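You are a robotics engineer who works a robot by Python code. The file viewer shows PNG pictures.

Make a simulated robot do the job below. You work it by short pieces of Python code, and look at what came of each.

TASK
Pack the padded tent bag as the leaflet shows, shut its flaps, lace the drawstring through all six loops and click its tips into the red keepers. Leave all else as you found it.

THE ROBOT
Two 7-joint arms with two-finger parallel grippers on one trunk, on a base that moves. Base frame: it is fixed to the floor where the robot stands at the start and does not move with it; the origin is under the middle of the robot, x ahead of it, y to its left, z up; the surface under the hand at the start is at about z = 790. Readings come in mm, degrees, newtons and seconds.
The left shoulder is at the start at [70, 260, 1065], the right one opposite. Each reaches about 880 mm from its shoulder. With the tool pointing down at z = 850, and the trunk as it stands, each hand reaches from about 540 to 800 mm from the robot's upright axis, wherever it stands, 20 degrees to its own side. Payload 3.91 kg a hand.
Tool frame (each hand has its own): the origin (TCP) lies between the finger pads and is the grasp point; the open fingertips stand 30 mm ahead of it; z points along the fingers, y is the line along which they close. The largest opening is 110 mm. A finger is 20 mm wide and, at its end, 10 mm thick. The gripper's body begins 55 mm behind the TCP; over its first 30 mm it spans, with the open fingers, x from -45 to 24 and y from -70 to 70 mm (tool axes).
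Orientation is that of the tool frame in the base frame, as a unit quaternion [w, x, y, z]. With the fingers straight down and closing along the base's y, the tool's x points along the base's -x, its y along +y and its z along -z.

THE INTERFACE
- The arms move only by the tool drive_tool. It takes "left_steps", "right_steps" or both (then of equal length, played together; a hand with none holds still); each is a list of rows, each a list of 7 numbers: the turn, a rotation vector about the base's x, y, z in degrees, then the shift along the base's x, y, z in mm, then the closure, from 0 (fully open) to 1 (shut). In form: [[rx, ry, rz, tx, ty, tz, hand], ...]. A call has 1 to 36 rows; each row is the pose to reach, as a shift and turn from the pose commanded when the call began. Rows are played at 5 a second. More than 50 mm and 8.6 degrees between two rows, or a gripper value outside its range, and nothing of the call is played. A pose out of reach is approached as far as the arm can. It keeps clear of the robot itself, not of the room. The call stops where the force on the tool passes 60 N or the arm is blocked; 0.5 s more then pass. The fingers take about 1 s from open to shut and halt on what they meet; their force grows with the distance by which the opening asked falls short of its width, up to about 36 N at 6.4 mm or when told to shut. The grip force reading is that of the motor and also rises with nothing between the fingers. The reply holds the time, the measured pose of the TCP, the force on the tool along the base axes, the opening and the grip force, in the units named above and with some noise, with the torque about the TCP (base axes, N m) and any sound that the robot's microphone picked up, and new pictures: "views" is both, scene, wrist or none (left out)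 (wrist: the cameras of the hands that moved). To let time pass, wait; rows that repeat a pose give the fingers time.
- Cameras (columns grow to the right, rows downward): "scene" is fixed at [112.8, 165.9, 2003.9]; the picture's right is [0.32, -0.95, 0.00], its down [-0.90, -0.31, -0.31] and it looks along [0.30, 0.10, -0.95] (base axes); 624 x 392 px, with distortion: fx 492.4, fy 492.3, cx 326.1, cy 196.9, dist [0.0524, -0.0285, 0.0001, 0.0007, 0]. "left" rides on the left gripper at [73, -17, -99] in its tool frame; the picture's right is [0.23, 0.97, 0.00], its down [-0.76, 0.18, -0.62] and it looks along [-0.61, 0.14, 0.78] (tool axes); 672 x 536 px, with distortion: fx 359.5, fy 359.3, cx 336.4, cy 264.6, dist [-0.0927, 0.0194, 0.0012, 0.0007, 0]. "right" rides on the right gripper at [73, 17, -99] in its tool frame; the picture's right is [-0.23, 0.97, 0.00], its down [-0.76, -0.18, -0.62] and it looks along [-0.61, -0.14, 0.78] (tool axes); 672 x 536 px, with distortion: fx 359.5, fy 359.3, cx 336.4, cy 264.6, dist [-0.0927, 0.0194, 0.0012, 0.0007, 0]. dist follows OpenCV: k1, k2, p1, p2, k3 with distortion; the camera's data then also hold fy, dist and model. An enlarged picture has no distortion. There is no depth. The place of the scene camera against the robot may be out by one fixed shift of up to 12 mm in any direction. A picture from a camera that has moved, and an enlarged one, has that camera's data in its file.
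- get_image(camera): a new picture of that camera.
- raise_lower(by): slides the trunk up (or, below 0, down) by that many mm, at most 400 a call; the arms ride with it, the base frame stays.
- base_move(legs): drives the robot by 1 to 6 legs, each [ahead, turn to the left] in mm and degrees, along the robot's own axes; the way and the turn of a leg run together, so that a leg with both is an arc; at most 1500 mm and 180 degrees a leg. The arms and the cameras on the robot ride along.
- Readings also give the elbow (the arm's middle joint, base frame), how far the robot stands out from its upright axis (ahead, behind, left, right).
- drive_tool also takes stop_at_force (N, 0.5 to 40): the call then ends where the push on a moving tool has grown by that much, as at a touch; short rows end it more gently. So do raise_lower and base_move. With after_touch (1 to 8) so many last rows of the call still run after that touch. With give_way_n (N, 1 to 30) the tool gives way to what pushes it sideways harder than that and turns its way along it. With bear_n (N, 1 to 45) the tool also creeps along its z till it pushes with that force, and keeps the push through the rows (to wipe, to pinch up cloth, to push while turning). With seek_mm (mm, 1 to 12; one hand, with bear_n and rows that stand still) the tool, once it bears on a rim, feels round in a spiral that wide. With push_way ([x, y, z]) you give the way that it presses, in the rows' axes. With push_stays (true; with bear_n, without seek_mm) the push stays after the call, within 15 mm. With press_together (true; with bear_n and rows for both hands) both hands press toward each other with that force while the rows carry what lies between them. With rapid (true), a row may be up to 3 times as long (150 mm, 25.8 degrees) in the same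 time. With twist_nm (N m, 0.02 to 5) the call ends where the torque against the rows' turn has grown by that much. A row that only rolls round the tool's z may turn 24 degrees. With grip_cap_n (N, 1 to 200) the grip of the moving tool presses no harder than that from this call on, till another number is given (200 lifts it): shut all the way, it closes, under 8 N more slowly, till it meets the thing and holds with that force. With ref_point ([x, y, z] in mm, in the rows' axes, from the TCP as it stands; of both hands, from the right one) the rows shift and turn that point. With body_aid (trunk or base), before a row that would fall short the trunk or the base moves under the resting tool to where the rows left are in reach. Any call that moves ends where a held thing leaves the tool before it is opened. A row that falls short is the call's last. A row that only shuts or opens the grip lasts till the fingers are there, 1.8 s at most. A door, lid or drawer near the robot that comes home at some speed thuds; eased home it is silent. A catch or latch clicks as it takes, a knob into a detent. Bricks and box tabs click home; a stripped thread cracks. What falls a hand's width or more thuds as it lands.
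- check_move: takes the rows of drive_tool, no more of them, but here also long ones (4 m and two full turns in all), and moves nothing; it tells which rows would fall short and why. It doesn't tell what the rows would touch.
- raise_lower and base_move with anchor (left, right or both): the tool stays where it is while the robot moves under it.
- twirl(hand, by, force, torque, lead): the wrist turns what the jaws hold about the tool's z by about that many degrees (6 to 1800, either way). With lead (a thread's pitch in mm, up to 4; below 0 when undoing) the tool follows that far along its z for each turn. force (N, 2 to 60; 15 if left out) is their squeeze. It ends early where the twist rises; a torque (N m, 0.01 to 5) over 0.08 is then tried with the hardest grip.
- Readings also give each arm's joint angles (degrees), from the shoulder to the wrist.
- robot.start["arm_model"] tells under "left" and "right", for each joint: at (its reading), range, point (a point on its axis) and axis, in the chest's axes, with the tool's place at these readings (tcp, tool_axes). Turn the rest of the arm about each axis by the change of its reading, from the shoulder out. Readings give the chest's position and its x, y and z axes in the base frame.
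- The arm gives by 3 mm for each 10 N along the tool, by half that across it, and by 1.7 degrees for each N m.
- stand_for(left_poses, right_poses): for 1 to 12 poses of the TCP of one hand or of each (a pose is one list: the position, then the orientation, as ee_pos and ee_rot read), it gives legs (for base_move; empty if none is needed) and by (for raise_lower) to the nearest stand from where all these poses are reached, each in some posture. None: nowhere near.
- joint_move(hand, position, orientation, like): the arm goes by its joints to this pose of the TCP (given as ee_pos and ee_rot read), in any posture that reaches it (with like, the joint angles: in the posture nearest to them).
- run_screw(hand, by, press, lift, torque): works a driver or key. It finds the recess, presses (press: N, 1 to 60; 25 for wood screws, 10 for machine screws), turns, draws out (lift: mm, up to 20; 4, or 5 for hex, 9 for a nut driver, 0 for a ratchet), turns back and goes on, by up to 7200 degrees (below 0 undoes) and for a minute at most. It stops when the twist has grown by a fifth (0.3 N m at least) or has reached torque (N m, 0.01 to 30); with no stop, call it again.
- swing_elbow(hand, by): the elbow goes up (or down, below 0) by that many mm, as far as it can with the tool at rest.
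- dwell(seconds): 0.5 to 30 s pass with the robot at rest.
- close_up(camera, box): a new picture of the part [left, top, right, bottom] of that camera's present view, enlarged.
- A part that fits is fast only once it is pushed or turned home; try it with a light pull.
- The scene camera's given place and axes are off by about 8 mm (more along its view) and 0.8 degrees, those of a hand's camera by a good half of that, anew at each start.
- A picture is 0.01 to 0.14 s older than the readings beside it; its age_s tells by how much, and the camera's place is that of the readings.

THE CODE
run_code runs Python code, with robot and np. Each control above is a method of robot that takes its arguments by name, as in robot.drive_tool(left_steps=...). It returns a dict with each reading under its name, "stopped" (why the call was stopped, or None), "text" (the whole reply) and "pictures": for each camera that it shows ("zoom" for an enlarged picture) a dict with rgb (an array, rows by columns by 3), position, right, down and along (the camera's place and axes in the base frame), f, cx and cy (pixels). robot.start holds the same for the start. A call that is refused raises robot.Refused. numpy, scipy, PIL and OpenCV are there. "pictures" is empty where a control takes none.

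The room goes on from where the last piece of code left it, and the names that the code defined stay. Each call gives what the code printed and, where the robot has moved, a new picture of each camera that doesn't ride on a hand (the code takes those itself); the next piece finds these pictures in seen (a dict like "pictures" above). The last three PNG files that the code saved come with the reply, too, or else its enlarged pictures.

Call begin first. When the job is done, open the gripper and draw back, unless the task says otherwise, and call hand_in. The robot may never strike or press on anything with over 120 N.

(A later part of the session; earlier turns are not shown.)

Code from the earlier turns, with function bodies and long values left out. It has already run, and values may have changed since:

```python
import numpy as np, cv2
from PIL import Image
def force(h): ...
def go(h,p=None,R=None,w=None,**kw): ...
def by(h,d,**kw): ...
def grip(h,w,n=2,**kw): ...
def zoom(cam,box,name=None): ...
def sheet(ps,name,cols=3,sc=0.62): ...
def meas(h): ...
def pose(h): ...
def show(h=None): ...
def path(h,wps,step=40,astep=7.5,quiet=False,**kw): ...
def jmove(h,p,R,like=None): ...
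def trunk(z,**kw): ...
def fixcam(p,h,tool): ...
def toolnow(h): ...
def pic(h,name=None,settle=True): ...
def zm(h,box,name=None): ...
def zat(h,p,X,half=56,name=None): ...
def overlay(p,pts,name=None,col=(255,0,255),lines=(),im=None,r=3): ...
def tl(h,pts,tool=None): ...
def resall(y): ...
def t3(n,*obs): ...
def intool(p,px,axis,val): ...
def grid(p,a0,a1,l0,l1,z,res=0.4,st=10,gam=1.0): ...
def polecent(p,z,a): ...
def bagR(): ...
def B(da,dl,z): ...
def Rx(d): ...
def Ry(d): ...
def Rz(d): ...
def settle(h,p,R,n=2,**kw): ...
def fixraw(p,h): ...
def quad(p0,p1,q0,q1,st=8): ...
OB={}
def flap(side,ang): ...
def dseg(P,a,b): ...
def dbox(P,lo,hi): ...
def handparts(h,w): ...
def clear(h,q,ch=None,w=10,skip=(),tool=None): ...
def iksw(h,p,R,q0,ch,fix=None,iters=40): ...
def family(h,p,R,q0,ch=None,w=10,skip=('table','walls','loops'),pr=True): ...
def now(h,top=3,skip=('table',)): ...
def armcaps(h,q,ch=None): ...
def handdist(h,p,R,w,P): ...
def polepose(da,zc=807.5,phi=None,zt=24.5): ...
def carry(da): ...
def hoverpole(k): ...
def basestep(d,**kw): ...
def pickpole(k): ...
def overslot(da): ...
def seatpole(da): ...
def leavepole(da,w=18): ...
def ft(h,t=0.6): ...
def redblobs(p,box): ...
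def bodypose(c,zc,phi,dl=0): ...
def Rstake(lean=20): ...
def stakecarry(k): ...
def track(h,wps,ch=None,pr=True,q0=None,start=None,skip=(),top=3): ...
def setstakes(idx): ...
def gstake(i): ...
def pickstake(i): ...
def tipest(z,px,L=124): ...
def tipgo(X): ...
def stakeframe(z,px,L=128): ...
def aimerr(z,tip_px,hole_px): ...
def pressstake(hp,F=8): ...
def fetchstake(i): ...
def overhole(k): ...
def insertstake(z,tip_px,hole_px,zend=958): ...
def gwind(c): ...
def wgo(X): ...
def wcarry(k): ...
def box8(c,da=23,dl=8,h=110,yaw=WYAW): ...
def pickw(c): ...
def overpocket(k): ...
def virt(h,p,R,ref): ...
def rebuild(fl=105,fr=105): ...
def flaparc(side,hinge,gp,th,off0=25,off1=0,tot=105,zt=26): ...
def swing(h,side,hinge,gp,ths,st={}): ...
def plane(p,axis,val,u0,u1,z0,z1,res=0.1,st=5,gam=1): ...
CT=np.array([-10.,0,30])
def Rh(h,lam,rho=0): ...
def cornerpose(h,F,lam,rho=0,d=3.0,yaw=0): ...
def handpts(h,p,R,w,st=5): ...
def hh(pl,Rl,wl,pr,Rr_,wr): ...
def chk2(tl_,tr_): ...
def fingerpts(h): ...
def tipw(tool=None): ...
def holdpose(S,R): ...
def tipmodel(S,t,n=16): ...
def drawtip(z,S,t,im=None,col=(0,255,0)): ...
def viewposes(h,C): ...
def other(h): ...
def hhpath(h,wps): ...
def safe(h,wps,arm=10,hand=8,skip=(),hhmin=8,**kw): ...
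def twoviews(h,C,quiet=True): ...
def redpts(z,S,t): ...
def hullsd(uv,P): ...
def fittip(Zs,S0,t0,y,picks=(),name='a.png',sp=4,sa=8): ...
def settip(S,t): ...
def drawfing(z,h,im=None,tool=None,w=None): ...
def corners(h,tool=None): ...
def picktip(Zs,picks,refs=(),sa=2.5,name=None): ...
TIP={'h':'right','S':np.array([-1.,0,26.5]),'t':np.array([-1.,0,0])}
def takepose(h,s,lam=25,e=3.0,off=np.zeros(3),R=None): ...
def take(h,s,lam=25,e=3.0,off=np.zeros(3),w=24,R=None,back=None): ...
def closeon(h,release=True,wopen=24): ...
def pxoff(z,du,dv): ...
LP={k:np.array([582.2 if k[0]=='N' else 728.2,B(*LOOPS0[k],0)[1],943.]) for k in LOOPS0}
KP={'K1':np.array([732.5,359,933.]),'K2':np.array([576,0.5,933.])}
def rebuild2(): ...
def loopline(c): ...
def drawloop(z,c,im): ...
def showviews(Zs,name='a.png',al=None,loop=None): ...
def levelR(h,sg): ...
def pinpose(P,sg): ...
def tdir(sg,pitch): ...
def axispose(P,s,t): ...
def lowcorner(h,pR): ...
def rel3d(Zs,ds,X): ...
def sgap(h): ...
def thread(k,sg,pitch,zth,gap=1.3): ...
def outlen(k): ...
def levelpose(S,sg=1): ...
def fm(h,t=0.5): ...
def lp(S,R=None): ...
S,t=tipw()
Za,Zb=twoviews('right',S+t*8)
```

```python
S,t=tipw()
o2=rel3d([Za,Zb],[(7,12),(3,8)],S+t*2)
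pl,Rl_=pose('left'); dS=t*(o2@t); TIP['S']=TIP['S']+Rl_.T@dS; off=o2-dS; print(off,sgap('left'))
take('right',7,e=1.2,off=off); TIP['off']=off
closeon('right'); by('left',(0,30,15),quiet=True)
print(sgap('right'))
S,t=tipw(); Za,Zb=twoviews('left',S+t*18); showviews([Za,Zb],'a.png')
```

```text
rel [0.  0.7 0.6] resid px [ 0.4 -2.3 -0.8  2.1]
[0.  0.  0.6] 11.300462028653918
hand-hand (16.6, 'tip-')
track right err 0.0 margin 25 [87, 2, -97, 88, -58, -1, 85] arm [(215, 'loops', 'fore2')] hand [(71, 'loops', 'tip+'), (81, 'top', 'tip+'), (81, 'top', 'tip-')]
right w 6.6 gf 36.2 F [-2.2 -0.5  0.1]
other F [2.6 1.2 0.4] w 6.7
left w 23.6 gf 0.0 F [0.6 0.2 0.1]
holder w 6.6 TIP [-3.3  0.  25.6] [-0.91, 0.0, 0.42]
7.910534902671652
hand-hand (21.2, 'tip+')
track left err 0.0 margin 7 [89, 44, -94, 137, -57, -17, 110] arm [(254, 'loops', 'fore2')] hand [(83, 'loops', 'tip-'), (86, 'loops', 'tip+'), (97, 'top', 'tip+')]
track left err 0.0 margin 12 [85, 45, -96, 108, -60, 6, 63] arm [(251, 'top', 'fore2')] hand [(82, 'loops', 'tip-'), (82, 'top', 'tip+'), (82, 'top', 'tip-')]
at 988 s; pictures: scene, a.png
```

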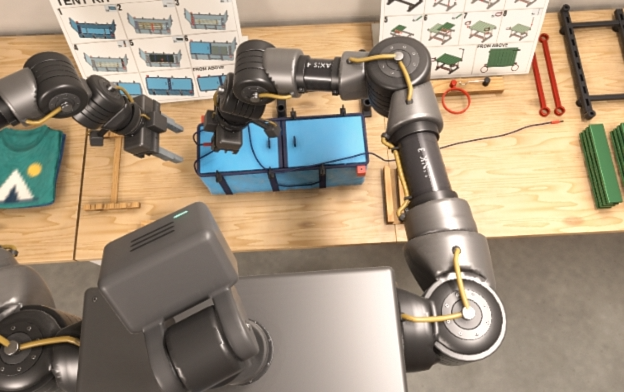

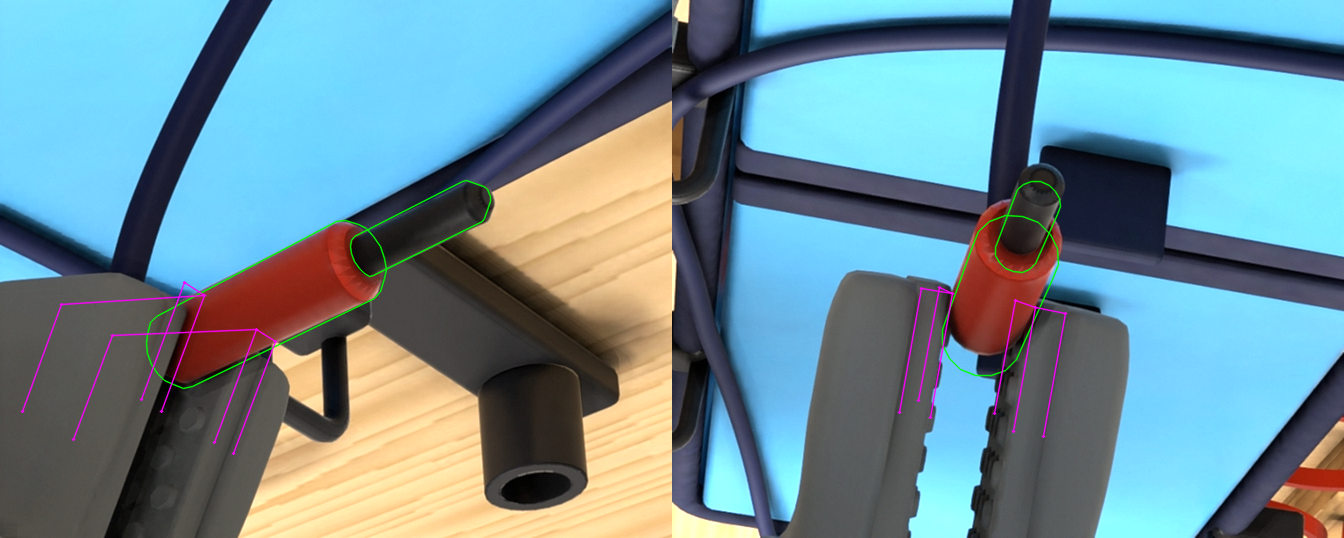

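```python
pl,Rl=pose('left')
safe('left',[(np.array([600,450,1080.]),Rl,30)],quiet=True)
td=tdir(1,10); P=LP['N1']+[0,0,2.8]
safe('right',[levelpose([625,275,1000]),axispose(P+[0,0,30],55,td),axispose(P+[0,0,8],50,td),axispose(P,42,td)],hand=1,step=15); print(fm('right'))
Za,Zb=twoviews('left',LP['N1']+[0,-8,3]); showviews([Za,Zb],'a.png',loop='N1')
p=pic('left','b.png'); p=pic('right','c.png')
```

```text
track left err 0.0 margin 22 [91, 53, -97, 115, -62, 10, 63] arm [(269, 'top', 'fore2')] hand [(98, 'top', 'tip+'), (98, 'top', 'tip-'), (101, 'loops', 'tip-')]
track right err 0.0 margin 21 [82, -2, -103, 89, -62, -8, 89] arm [(157, 'loops', 'fore2')] hand [(12, 'top', 'tip+'), (12, 'top', 'tip-'), (14, 'walls', 'tip-')]
right p [584.3 282.7 977.2] z [-0.0, 0.26, -0.97] x [-0.0, -0.97, -0.26] F [ 0.1 -0.   0. ] w 6.6 gf 36.0 q [86, -3, -107, 90, -58, -5, 92]
[ 0.1 -0.1  0.1]
track left err 0.0 margin 4 [77, 41, -97, 140, -56, -31, 108] arm [(224, 'loops', 'fore2')] hand [(66, 'loops', 'tip+'), (76, 'loops', 'tip-'), (85, 'loops', 'fin+')]
track left err 0.0 margin 8 [75, 46, -93, 113, -58, -5, 63] arm [(183, 'top', 'fore2')] hand [(12, 'top', 'tip+'), (18, 'walls', 'tip+'), (24, 'loops', 'tip+')]
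at 997 s; pictures: scene, a.png, b.png, c.png
```

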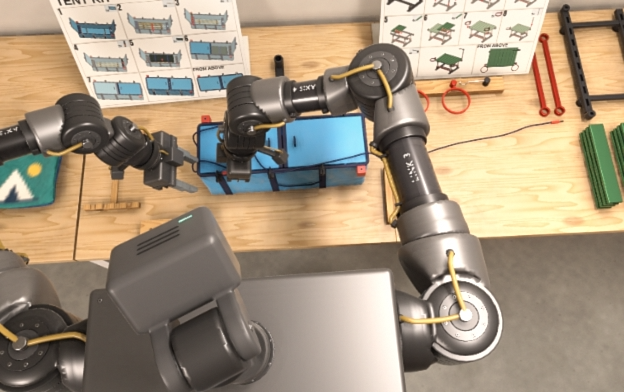

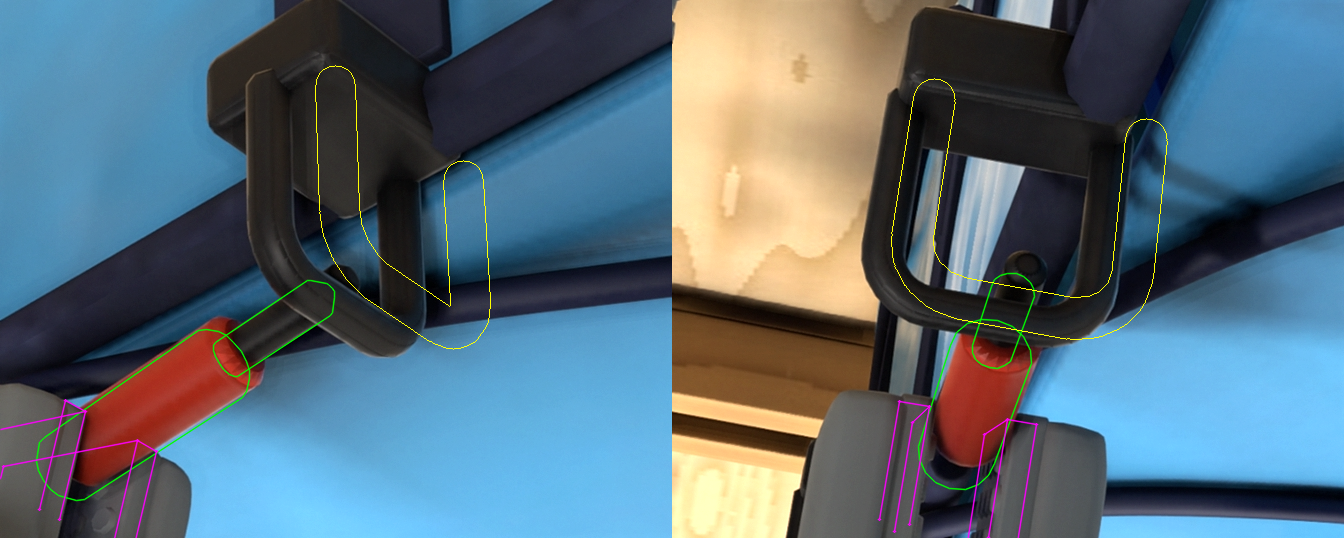

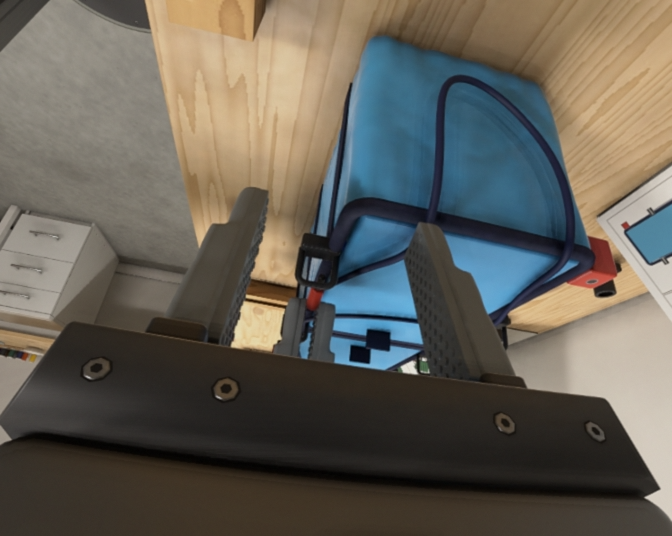

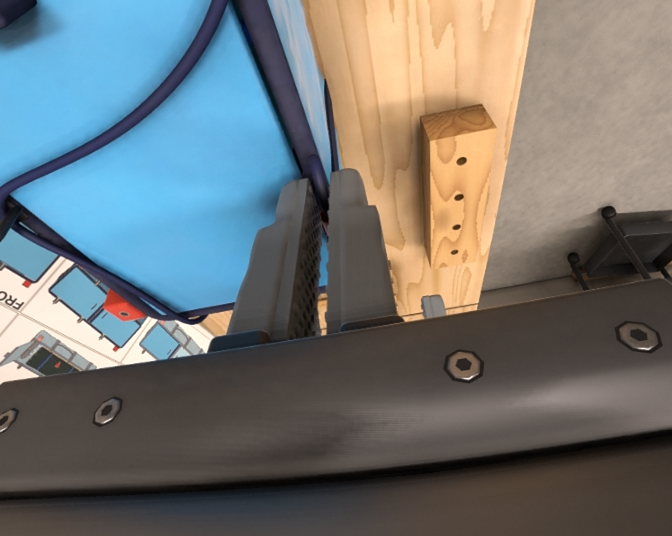

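```python
print(pose('right')[0],meas('right')[0],pose('left')[0],meas('left')[0])
d=rel3d([Za,Zb],[(-82,18),(-44,24)],LP['N1']); print(LP['N1']+d)
d0=rel3d([Za,Zb],[(-67,8),(-32,6)],LP['N1']); print(LP['N1']+d0)
```

```text
[582.8 283.  977. ] [584.2 282.4 978. ] [581.9 392.5 974.2] [581.8 391.2 974.6]
rel [-2.9 -6.3 -0.1] resid px [ 0.1  0.5 -0.2 -0.5]
[579.3 328.  942.9]
rel [-2.1 -5.3 -1.3] resid px [-0.3 -2.   0.7  1.9]
[580.1 329.  941.7]
at 997 s; pictures: none, as the robot has not moved
```

```python
LP['N1']=np.array([579.6,328.2,942.5])
P=LP['N1']+[0,0,2.7]
go('right',*axispose(P,40,tdir(1,10)),step=4)
p=pic('left'); Z1=zat('left',p,LP['N1'],half=56); S,t=tipw()
im1=drawloop(Z1,LP['N1'],drawfing(Z1,'right',drawtip(Z1,S,t,cv2.convertScaleAbs(Z1['rgb'],alpha=1.5))))
s=thread('N1',1,10,2.7)
p=pic('left'); Zb=zat('left',p,LP['N1'],half=56)
p=pic('right'); z=zat('right',p,tipw()[0],half=110)
S,t=tipw(); im=drawloop(Zb,LP['N1'],drawfing(Zb,'right',drawtip(Zb,S,t,cv2.convertScaleAbs(Zb['rgb'],alpha=1.5))))
sheet([im1,im,cv2.convertScaleAbs(z['rgb'],alpha=1.3)],'a.png',cols=2,sc=1)
```

```text
right p [580.7 279.1 977.5] z [-0.0, 0.26, -0.97] x [-0.0, -0.97, -0.26] F [ 0.3  0.1 -0.5] w 6.6 gf 36.1 q [86, -2, -106, 92, -59, -5, 93]
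station in the loop 11.1, low corner 939.4
right p [579.5 306.6 972. ] z [0.01, 0.26, -0.97] x [0.0, -0.97, -0.26] F [-0.8  0.4 -0.3] w 6.6 gf 36.4 q [85, -6, -106, 87, -59, -5, 93]
at 1002 s; pictures: scene, a.png
```

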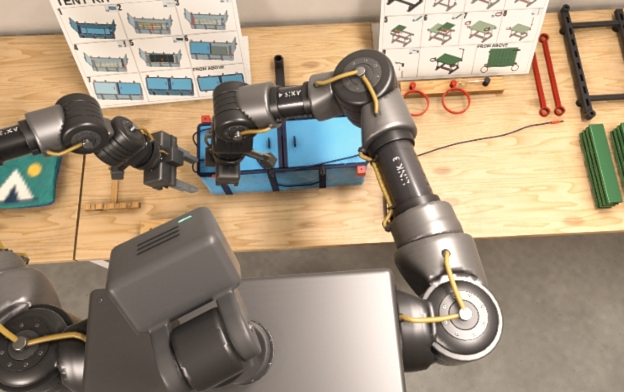

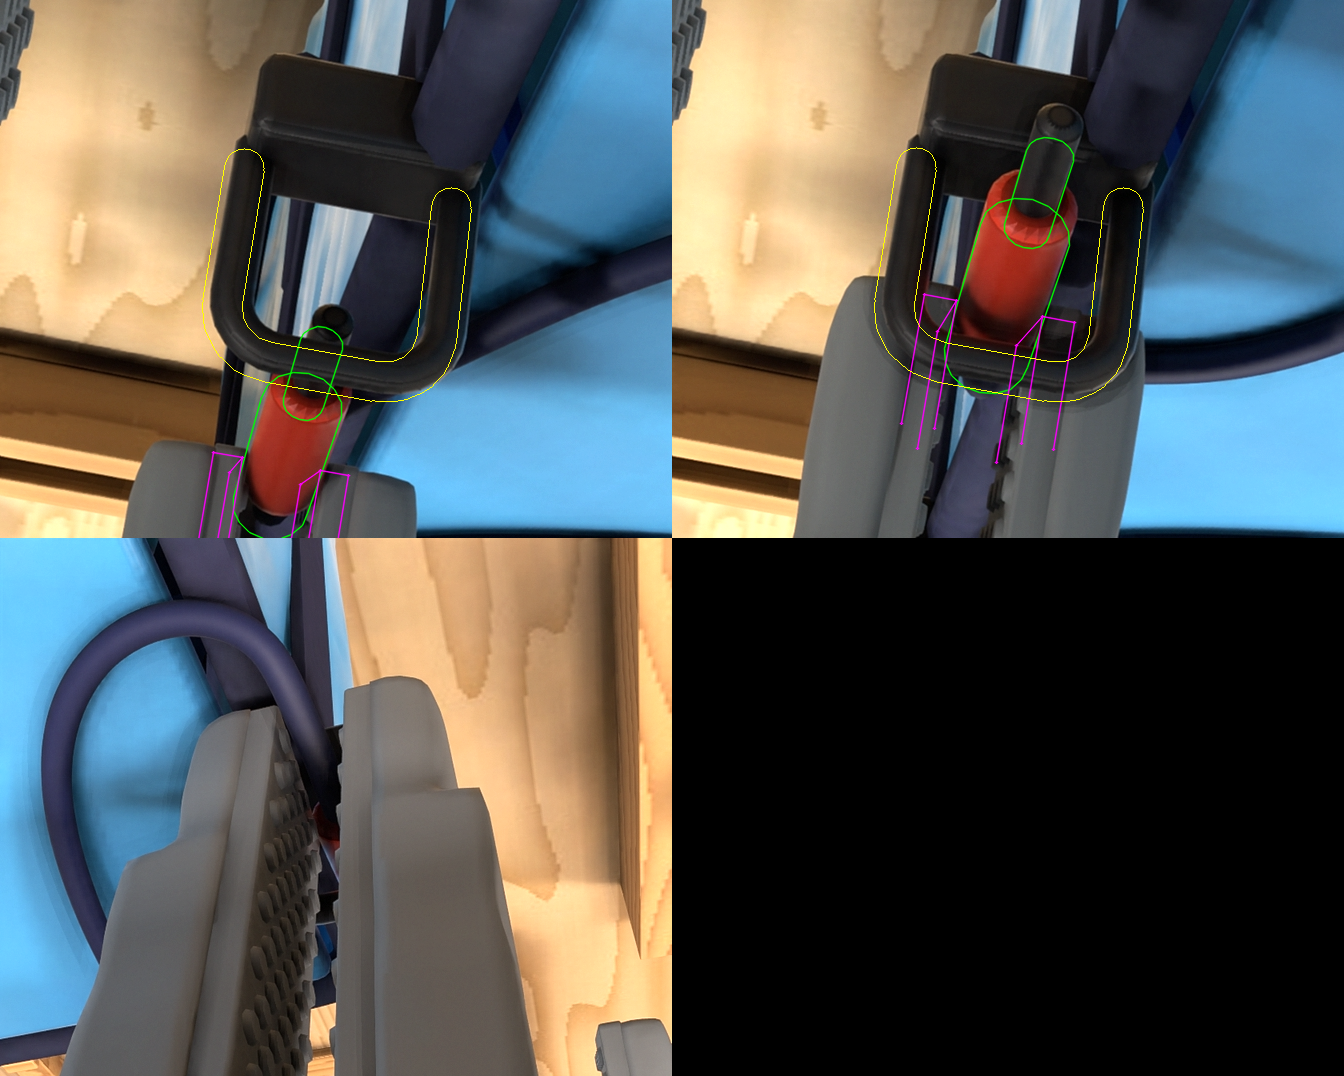

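```python
def creep(h,d,n,thr=1.3,back=0.6):
    d=np.array(d,float); u=d/np.linalg.norm(d); p0,R0=pose(h); F0=fm(h,0.8); hit=False
    for i in range(1,n+1):
        r=go(h,p0+d*i,R0,quiet=True,stop_at_force=3); F=fm(h); f=-(F-F0)@u
        print(' creep',i,round(float((meas(h)[0]-p0)@u),1),round(float(f),1),F.round(1))
        if f>thr or r['stopped']: hit=True; break
    if hit:
        s=float((meas(h)[0]-p0)@u); go(h,p0+u*(s-back),R0,quiet=True)
    return hit
P=LP['N1']+[0,0,3.1]
r=go('right',*axispose(P,11.1,tdir(1,1.5)),astep=2,step=3,stop_at_force=2.5); print(lowcorner('right',pose('right')))
creep('right',(0,1,0),6)
p=pic('left'); Zb=zat('left',p,LP['N1'],half=56); showviews([Zb],'a.png',loop='N1')
```

```text
right p [579.9 303.1 968.7] z [0.0, 0.4, -0.92] x [-0.0, -0.92, -0.4] F [-0.   0.8 -0.6] w 6.6 gf 36.1 q [82, 0, -105, 92, -52, -8, 88]
936.7514462418683
 creep 1 -0.1 -1.0 [0.7 0.5 0.1]
 creep 2 1.9 0.6 [ 1.6 -1.2  0. ]
 creep 3 2.0 1.6 [-0.7 -2.1  0.2]
at 1009 s; pictures: scene, a.png
```

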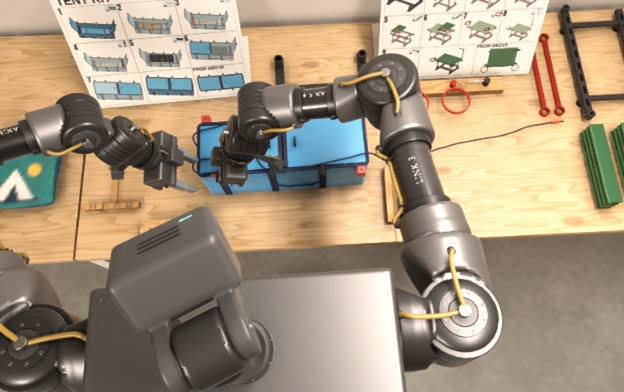

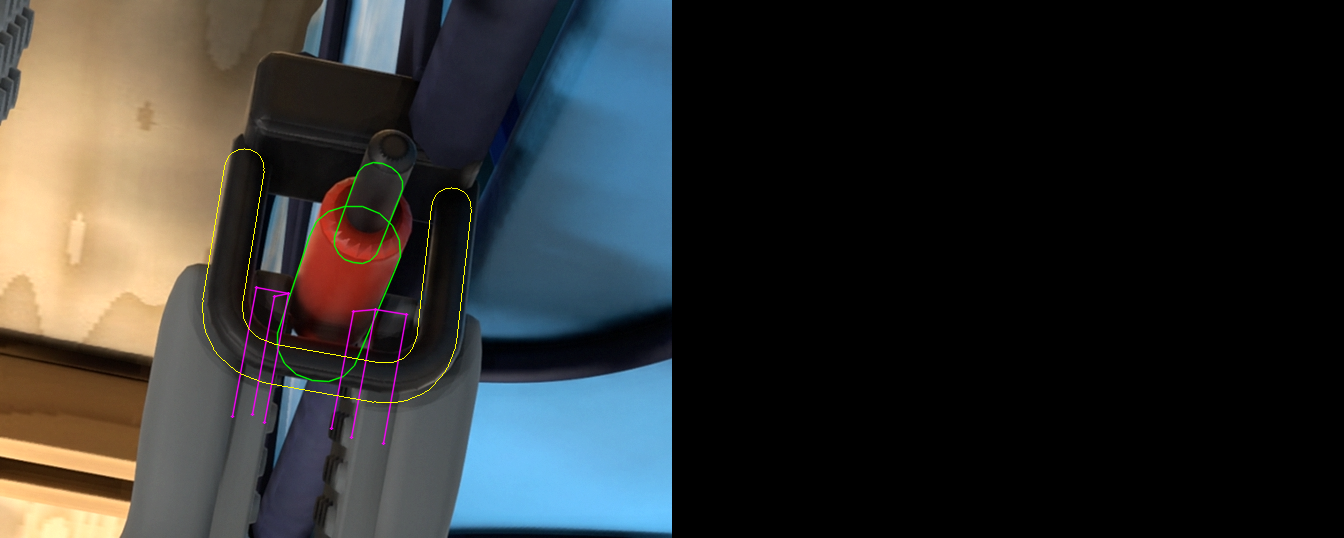

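```python
by('right',(0,0,1.0),quiet=True); print(fm('right'))
off=pxoff(Zb,10,-28); print(off)
pt,Rt=takepose('left',13.5,26,0.9,off); print(pt,lowcorner('left',(pt,Rt)))
safe('left',[(pt+[0,14,10],Rt,18),(pt+[0,4,0.5],Rt,18)],hhmin=4,hand=0,quiet=True,step=8,stop_at_force=3)
print(force('left'),force('right'))
creep('left',(0,-1.2,-0.1),7,back=1.2); print(pose('left')[0]-pt)
S,t=tipw(); pl,Rl=pose('left'); c=pl+Rl@CT; print('corner station',(c-S)@t,'corner-axis',c-(S+t*((c-S)@t)))
p=pic('left'); Zc=zat('left',p,LP['N1'],half=80)
im=drawfing(Zc,'left',drawtip(Zc,S,t,cv2.convertScaleAbs(Zc['rgb'],alpha=1.8))); Image.fromarray(im).save('a.png')
```

```text
[ 2.6 -0.8  0. ]
[ 0.4  1.3 -2.3]
[580.2 355.1 966. ] 934.6503838359055
hand-hand (10.6, 'tip-')
track left err 0.0 margin 28 [74, 41, -94, 113, -56, -7, 65] arm [(162, 'loops', 'fore2')] hand [(2, 'top', 'tip+'), (3, 'loops', 'tip+'), (3, 'loops', 'tip-')]
   >> stopped in row 5 (left hand): the force on the tool changed by as much as was asked; the commanded pose now lies on the row's line, as far along as the tool got
STOPPED stopped in row 5 (left hand): the force on the tool changed by as much as was asked; the commanded pose now lies on the row's line, as far along as the tool got
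[-0.8 -0.7  1.3] [ 3.  -0.6  0.1]
 creep 1 0.5 1.8 [0.1 1.4 1.2]
[1.5 5.3 0.1]
corner station 19.813666054857574 corner-axis [ 1.8 -0.1 -3. ]
at 1015 s; pictures: scene, a.png
```

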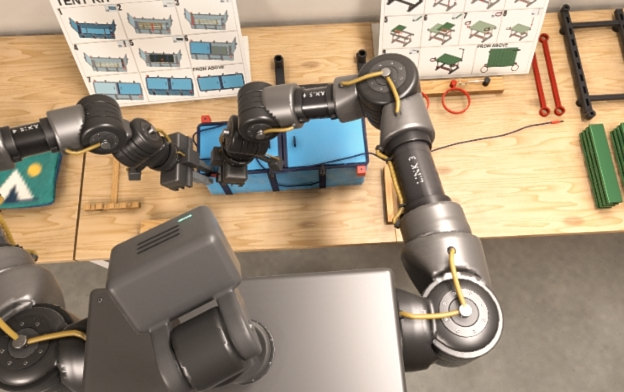

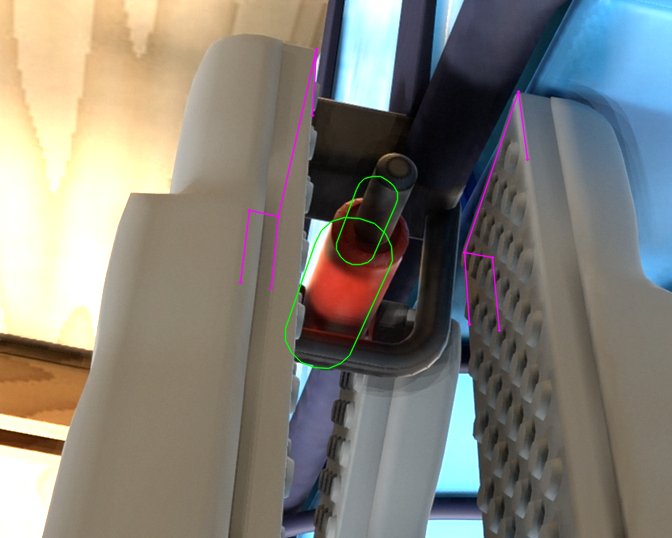

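```python
S,t=tipw(); Pn=S+t*10
go('right',*axispose(Pn+[0.5,-0.5,0.8],10,tdir(1,-0.5)),quiet=True,stop_at_force=3); print(fm('right'),lowcorner('right',pose('right')))
go('left',pt+[0.8,4.5,1.8],Rt,quiet=True); print(fm('left'))
creep('left',(0,-1.2,0),7,back=1.2); print(pose('left')[0]-pt,force('right'))
S,t=tipw(); pl,Rl=pose('left'); c=pl+Rl@CT; print('corner station',(c-S)@t,'corner-axis',c-(S+t*((c-S)@t)))
p=pic('left'); Zc=zat('left',p,LP['N1'],half=80)
im=drawfing(Zc,'left',drawtip(Zc,S,t,cv2.convertScaleAbs(Zc['rgb'],alpha=1.5))); Image.fromarray(im).save('a.png')
```

```text
[-0.5  2.5 -0.4] 937.4383515673765
[-0.8 -0.6  0.3]
 creep 1 0.6 -1.2 [-1.2 -0.5 -0.2]
 creep 2 1.7 -0.5 [-0.9  0.3 -0.1]
 creep 3 2.2 -0.6 [-0.4  0.1 -0.6]
 creep 4 3.5 -0.5 [-0.   0.2 -0.5]
 creep 5 3.9 2.0 [-0.5  2.7 -0.1]
[-1.  -0.5  2.1] [-1.  -1.   0.5]
corner station 14.075558654869175 corner-axis [-0.9  0.  -1.6]
at 1026 s; pictures: scene, a.png
```

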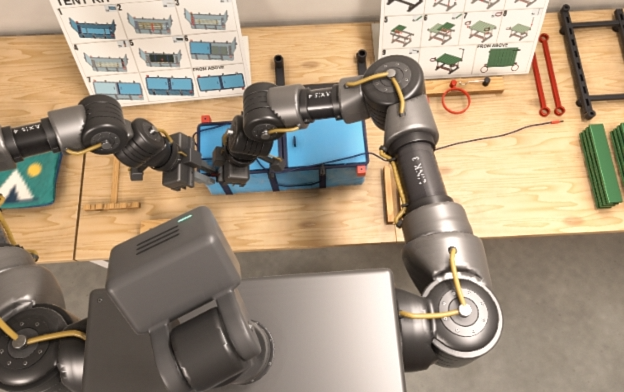

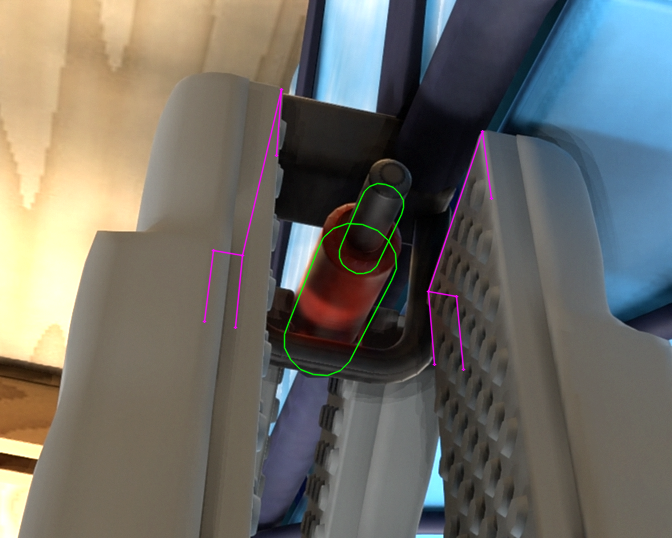

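```python
by('left',(1.3,0,-0.9),quiet=True); print(fm('left'),meas('left')[0]-pt)
TIP['off']=pxoff(Zc,6,-22); print(TIP['off'])
closeon('left',wopen=20)
path('right',[(pose('right')[0]+[0,-6,6],None,None),(pose('right')[0]+[0,-26,46],None,None)],step=10,quiet=True)
by('left',(0,30,4),step=5,stop_at_force=3)
p=pic('right','a.png')
```

```text
[-1.  -1.3  0. ] [1.3 0.  2. ]
[ 0.2  1.1 -2.1]
left w 6.5 gf 36.5 F [-2.  -0.3  0.7]
other F [ 0.5 -0.   0. ] w 6.6
right w 20.4 gf 0.3 F [-0.2 -0.4 -0.3]
holder w 6.5 TIP [-21.8   0.   35.8] [0.89, 0.0, -0.45]
   >> stopped in row 3 (left hand): the force on the tool changed by as much as was asked; the commanded pose now lies on the row's line, as far along as the tool got
STOPPED stopped in row 3 (left hand): the force on the tool changed by as much as was asked; the commanded pose now lies on the row's line, as far along as the tool got
left p [579.8 358.9 968. ] z [-0.01, -0.44, -0.9] x [-0.0, 0.9, -0.44] F [-0.2  0.2 -0.1] w 6.5 gf 35.9 q [80, 41, -103, 113, -50, -5, 67]
at 1033 s; pictures: scene, a.png
```

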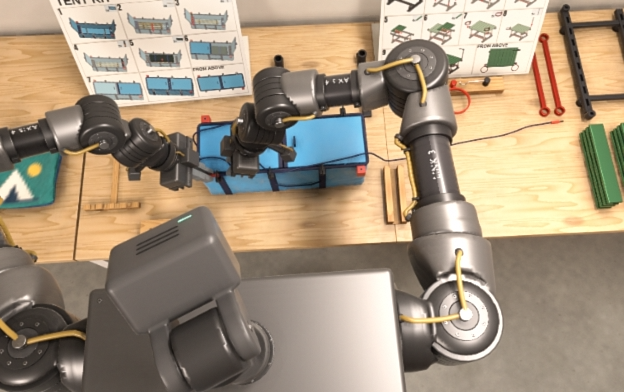

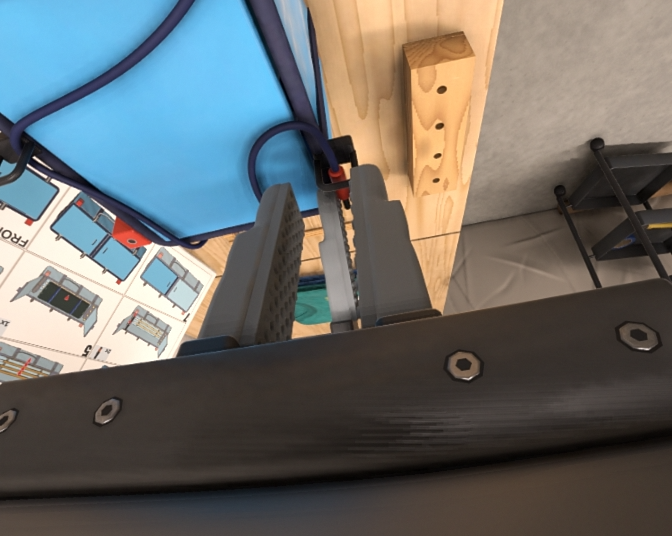

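```python
S,t=tipw(); print(S,t,fm('left'),lowcorner('left',pose('left')))
p=pic('right'); Z1=zat('right',p,S,half=50)
p=pic('left'); Z2=zat('left',p,S+t*15,half=90)
sheet([drawtip(Z1,S,t,cv2.convertScaleAbs(Z1['rgb'],alpha=1.4)),cv2.convertScaleAbs(Z2['rgb'],alpha=1.5)],'a.png',cols=2,sc=1)
```

```text
[579.6 323.5 945.6] [0. 1. 0.] [ 0.4  0.7 -0.3] 936.648328007561
at 1034 s; pictures: scene, a.png
```

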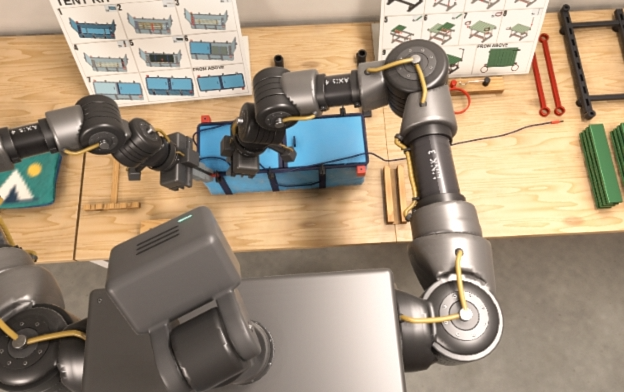

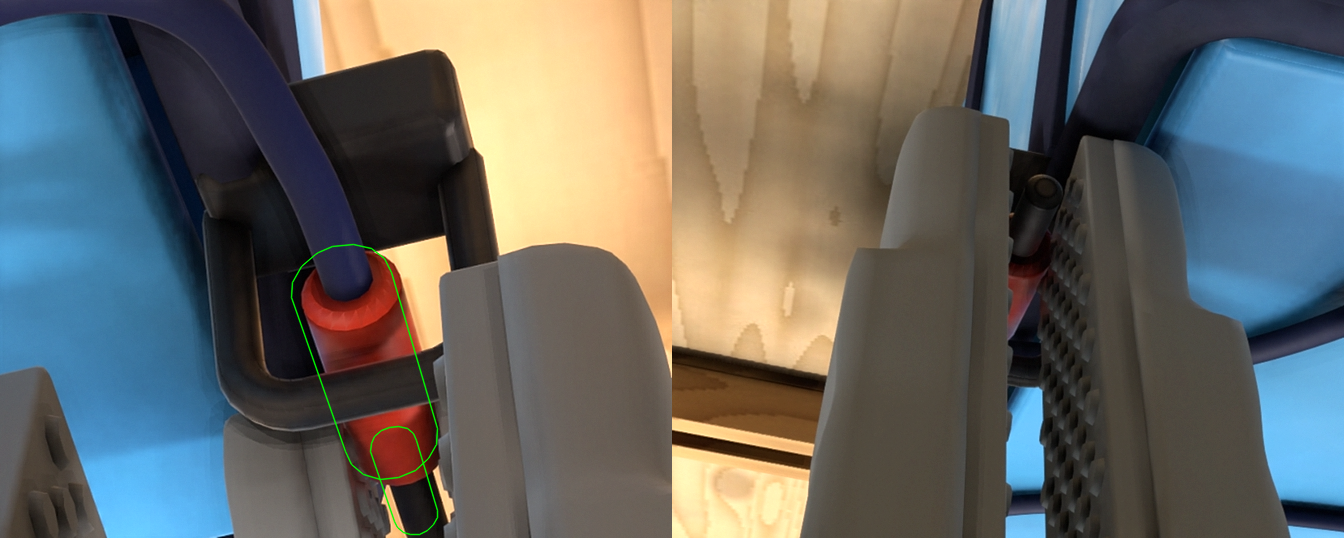

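```python
by('left',(0,2,-0.8),quiet=True,stop_at_force=3)
r=by('left',(0,12,0),step=3,stop_at_force=3)
if not r['stopped']: r=by('left',(0,20,6),step=5,stop_at_force=3)
p=pic('right','a.png')
```

```text
left p [579.8 373.9 967.2] z [-0.01, -0.44, -0.9] x [-0.0, 0.9, -0.44] F [-0.2 -0.6  0.1] w 6.5 gf 35.7 q [80, 43, -103, 113, -50, -4, 65]
left p [581.8 394.  972.2] z [-0.01, -0.44, -0.9] x [-0.0, 0.9, -0.44] F [0.2 0.1 0. ] w 6.5 gf 35.8 q [80, 46, -103, 114, -50, -2, 63]
at 1038 s; pictures: scene, a.png
```

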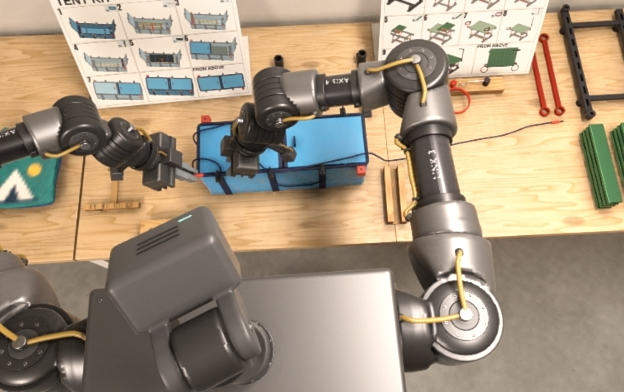

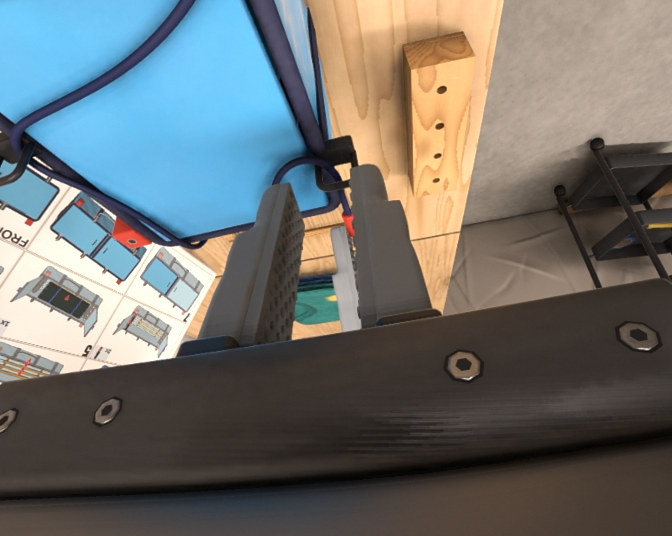

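```python
pr,Rr=pose('right')
safe('right',[(np.array([600,120,1090.]),Rr,30)],quiet=True)
Rl=pose('left')[1]
r=safe('left',[lp([580,450,985]),lp([575,520,1000])],step=8,stop_at_force=3.5); print(outlen('N1'))
z1=zoom('scene',[150,100,300,225],'a.png')
if not r['stopped']:
    r=safe('left',[lp([570,610,1005],Rh('left',22))],step=8,stop_at_force=3.5); print(outlen('N1'))
    z2=zoom('scene',[150,100,300,225],'b.png')
```

```text
track right err 0.0 margin 25 [94, 30, -97, 115, -59, 3, 86] arm [(194, 'loops', 'fore2')] hand [(57, 'loops', 'tip+'), (57, 'loops', 'tip-'), (60, 'top', 'tip-')]
track left err 0.0 margin 21 [82, 67, -94, 110, -63, 13, 44] arm [(200, 'top', 'fore2')] hand [(30, 'top', 'tip+'), (30, 'top', 'tip-'), (36, 'walls', 'tip+')]
left p [ 576.1  554.2 1023.4] z [-0.0, -0.44, -0.9] x [-0.0, 0.9, -0.44] F [0.1 0.1 0.1] w 6.5 gf 36.3 q [90, 67, -104, 111, -59, 14, 45]
200.01719680750588
track left err 0.0 margin 14 [89, 73, -99, 103, -70, 17, 31] arm [(333, 'top', 'fore2')] hand [(179, 'holder', 'tip-'), (182, 'holder', 'tip+'), (189, 'top', 'tip+')]
left p [ 570.2  643.6 1029.9] z [0.0, -0.38, -0.93] x [0.0, 0.93, -0.38] F [-1.8 -0.8  0. ] w 6.5 gf 36.0 q [93, 73, -104, 103, -67, 17, 32]
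288.7639823309416
at 1052 s; pictures: scene, a.png, b.png
```

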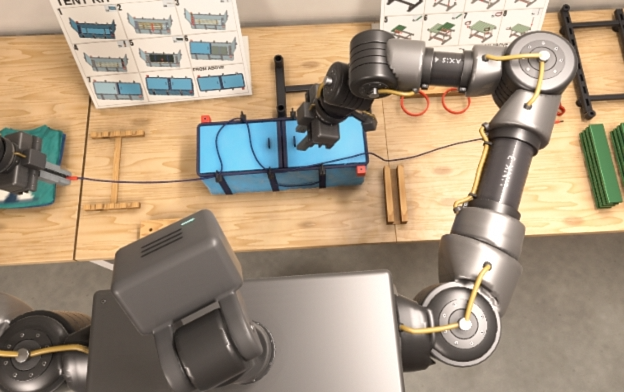

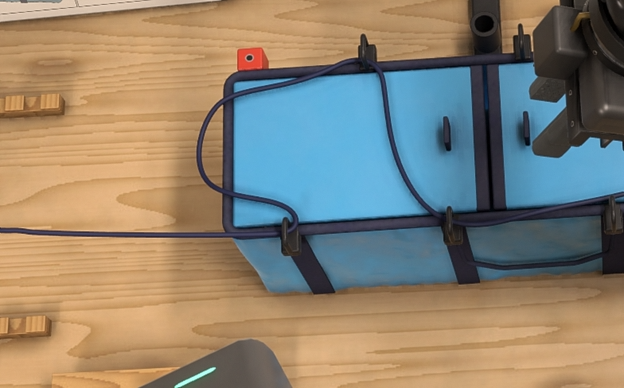

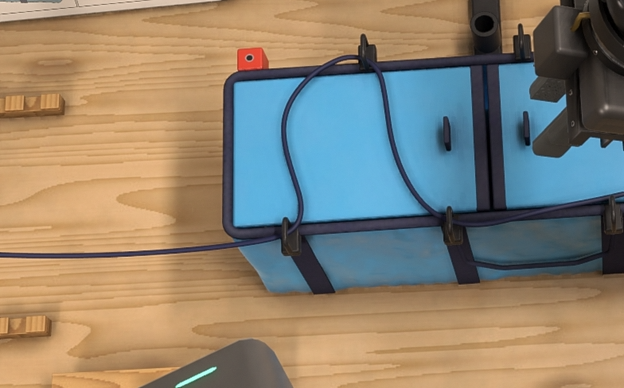

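```python
r=safe('left',[lp([572,640,1005],Rh('left',21))],step=5,stop_at_force=3); print(outlen('N1'))
z2=zoom('scene',[150,100,300,225],'b.png')
```

```text
track left err 0.0 margin 13 [92, 74, -101, 98, -71, 18, 26] arm [(368, 'table', 'fore2')] hand [(210, 'table', 'tip+'), (210, 'table', 'tip-'), (213, 'holder', 'tip-')]
left p [ 571.1  672.3 1030. ] z [0.0, -0.36, -0.93] x [0.0, 0.93, -0.36] F [ 0.2 -0.1 -0.1] w 6.5 gf 36.2 q [94, 73, -104, 98, -70, 18, 26]
317.7916329288321
at 1054 s; pictures: scene, b.png
```

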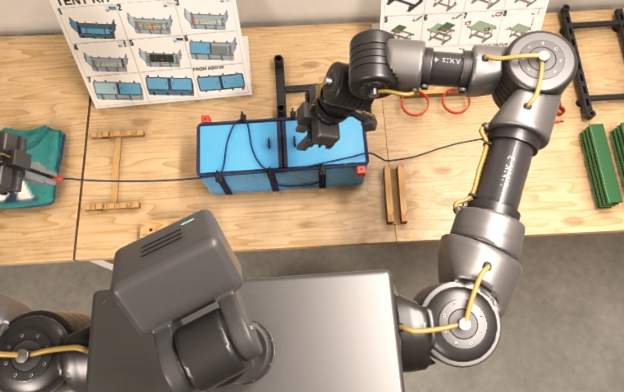

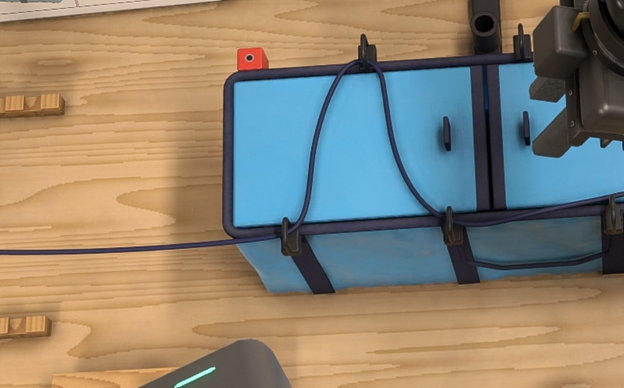

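```python
def Rdir(yaw,dip,up=1):
    "tool z heads at yaw (0 ahead, + left), dipped by dip; x up (up=1) or down"
    y,d=np.radians([yaw,dip]); z=np.array([np.cos(y)*np.cos(d),np.sin(y)*np.cos(d),-np.sin(d)])
    x=np.array([0,0,1.])-z*z[2]; x*=up/np.linalg.norm(x); return np.c_[x,np.cross(z,x),z]
for up in (1,-1):
  for yaw in (-90,-70,-55):
    R=Rdir(yaw,0,up); p=KP['K1']+[0,0,25]-R@np.array([0,0,26])
    print(up,yaw,end=' '); track('left',[(np.array([680,480,1050.]),R,6),(p+[0,0,30],R,6),(p,R,6)])
```

```text
1 -90 track left err 0.0 margin 17 [55, 30, -98, 45, 24, 74, -106] arm [(119, 'table', 'fore2')] hand [(14, 'top', 'fin+'), (14, 'top', 'tip+'), (15, 'keepers', 'tip+')]
1 -70 track left err 0.0 margin 16 [48, 41, -89, 72, 17, 43, -118] arm [(119, 'table', 'fore2')] hand [(14, 'top', 'fin+'), (14, 'top', 'fin-'), (14, 'top', 'tip+')]
1 -55 track left err 0.0 margin 16 [41, 44, -84, 84, 22, 23, -122] arm [(103, 'holder', 'fore')] hand [(14, 'top', 'fin+'), (14, 'top', 'fin-'), (14, 'top', 'tip+')]
-1 -90 track left err 0.0 margin 17 [56, 30, -81, 44, -30, 74, 31] arm [(119, 'table', 'fore2')] hand [(14, 'top', 'fin-'), (14, 'top', 'tip-'), (15, 'keepers', 'tip+')]
-1 -70 track left err 0.0 margin 18 [38, 39, -61, 72, -14, 44, 42] arm [(119, 'table', 'fore2')] hand [(14, 'top', 'fin+'), (14, 'top', 'fin-'), (14, 'top', 'tip-')]
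-1 -55 track left err 0.0 margin 19 [29, 42, -59, 85, 2, 25, 46] arm [(108, 'holder', 'fore2')] hand [(14, 'top', 'fin+'), (14, 'top', 'fin-'), (14, 'top', 'tip-')]
at 1054 s; pictures: none, as the robot has not moved
```

```python
print(list(OB.keys()))
R=Rh('left',12)
w1=lp([625,500,930],R); w2=lp([625,485,830],R); w3=lp([625,485,796],R)
print(w3[0],lowcorner('left',w3))
track('left',[w1,w2,w3])
```

```text
['walls', 'loops', 'table', 'leaflet', 'winders', 'tabs', 'keepers', 'top', 'holder']
[625.  513.8 826.5] 795.0522533710233
track left err 0.0 margin 15 [62, 44, -93, 84, -58, -8, 35] arm [(141, 'top', 'fore2')] hand [(8, 'table', 'tip+'), (9, 'table', 'tip-'), (30, 'table', 'fin+')]
at 1054 s; pictures: none, as the robot has not moved
```

```python
safe('left',[w1,w2],step=15,stop_at_force=4)
w3=lp([625,485,794.5],R)
r=go('left',*w3,step=3,stop_at_force=2.5)
z2=zoom('scene',[80,100,260,240],'b.png'); p=pic('left','a.png')
```

```text
track left err 0.0 margin 15 [67, 46, -96, 90, -60, -6, 40] arm [(157, 'top', 'fore2')] hand [(41, 'table', 'tip+'), (41, 'table', 'tip-'), (64, 'table', 'fin+')]
left p [624.2 513.1 860.5] z [0.0, -0.2, -0.98] x [0.0, 0.98, -0.2] F [-0.6  1.  -0.3] w 6.5 gf 35.7 q [74, 45, -109, 91, -52, -3, 44]
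left p [624.2 514.1 824.6] z [0.0, -0.2, -0.98] x [0.0, 0.98, -0.2] F [ 0.9  0.1 -0.6] w 6.5 gf 36.2 q [70, 43, -109, 86, -48, -3, 41]
at 1068 s; pictures: scene, b.png, a.png
```

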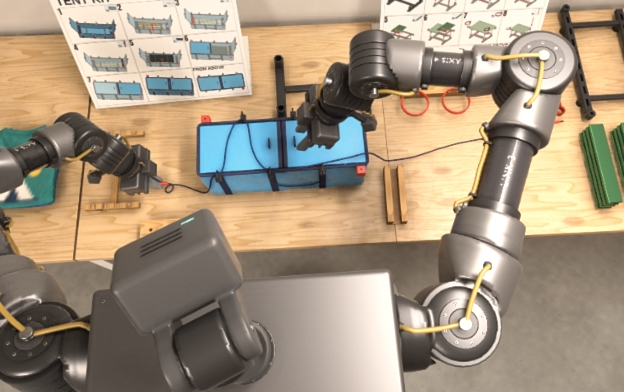

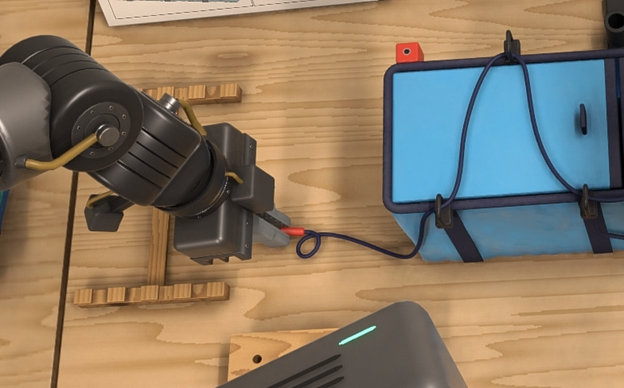

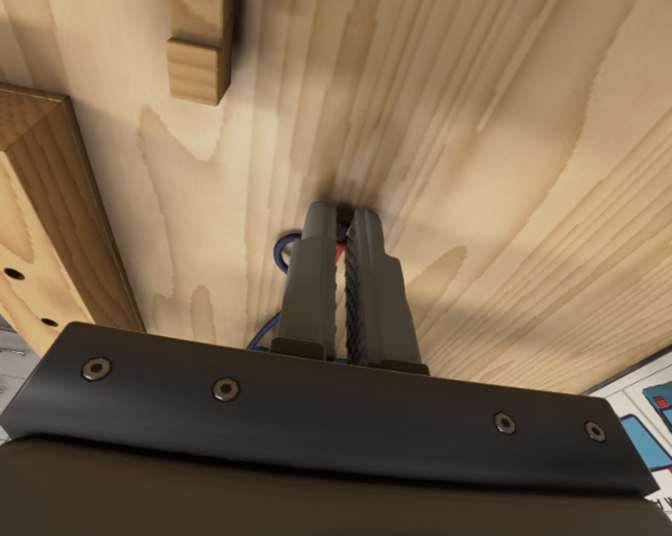

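```python
by('left',(0,15,-1.5),step=3,stop_at_force=2.5)
grip('left',10.5,n=8); 
z1=zoom('scene',[120,140,220,215],'a.png')
grip('left',30,n=5); by('left',(0,10,90),step=15,quiet=True)
z2=zoom('scene',[80,100,260,240],'b.png'); p=pic('left','c.png')
```

```text
left p [624.6 528.4 822.2] z [0.0, -0.2, -0.98] x [0.0, 0.98, -0.2] F [-0.8 -0.4 -0.8] w 6.5 gf 36.4 q [70, 44, -109, 84, -48, -2, 39]
left w 10.6 gf 0.0 F [0.4 0.3 0.1]
left w 29.4 gf 0.0 F [ 0.2  0.9 -0.8]
at 1076 s; pictures: scene, a.png, b.png, c.png
```

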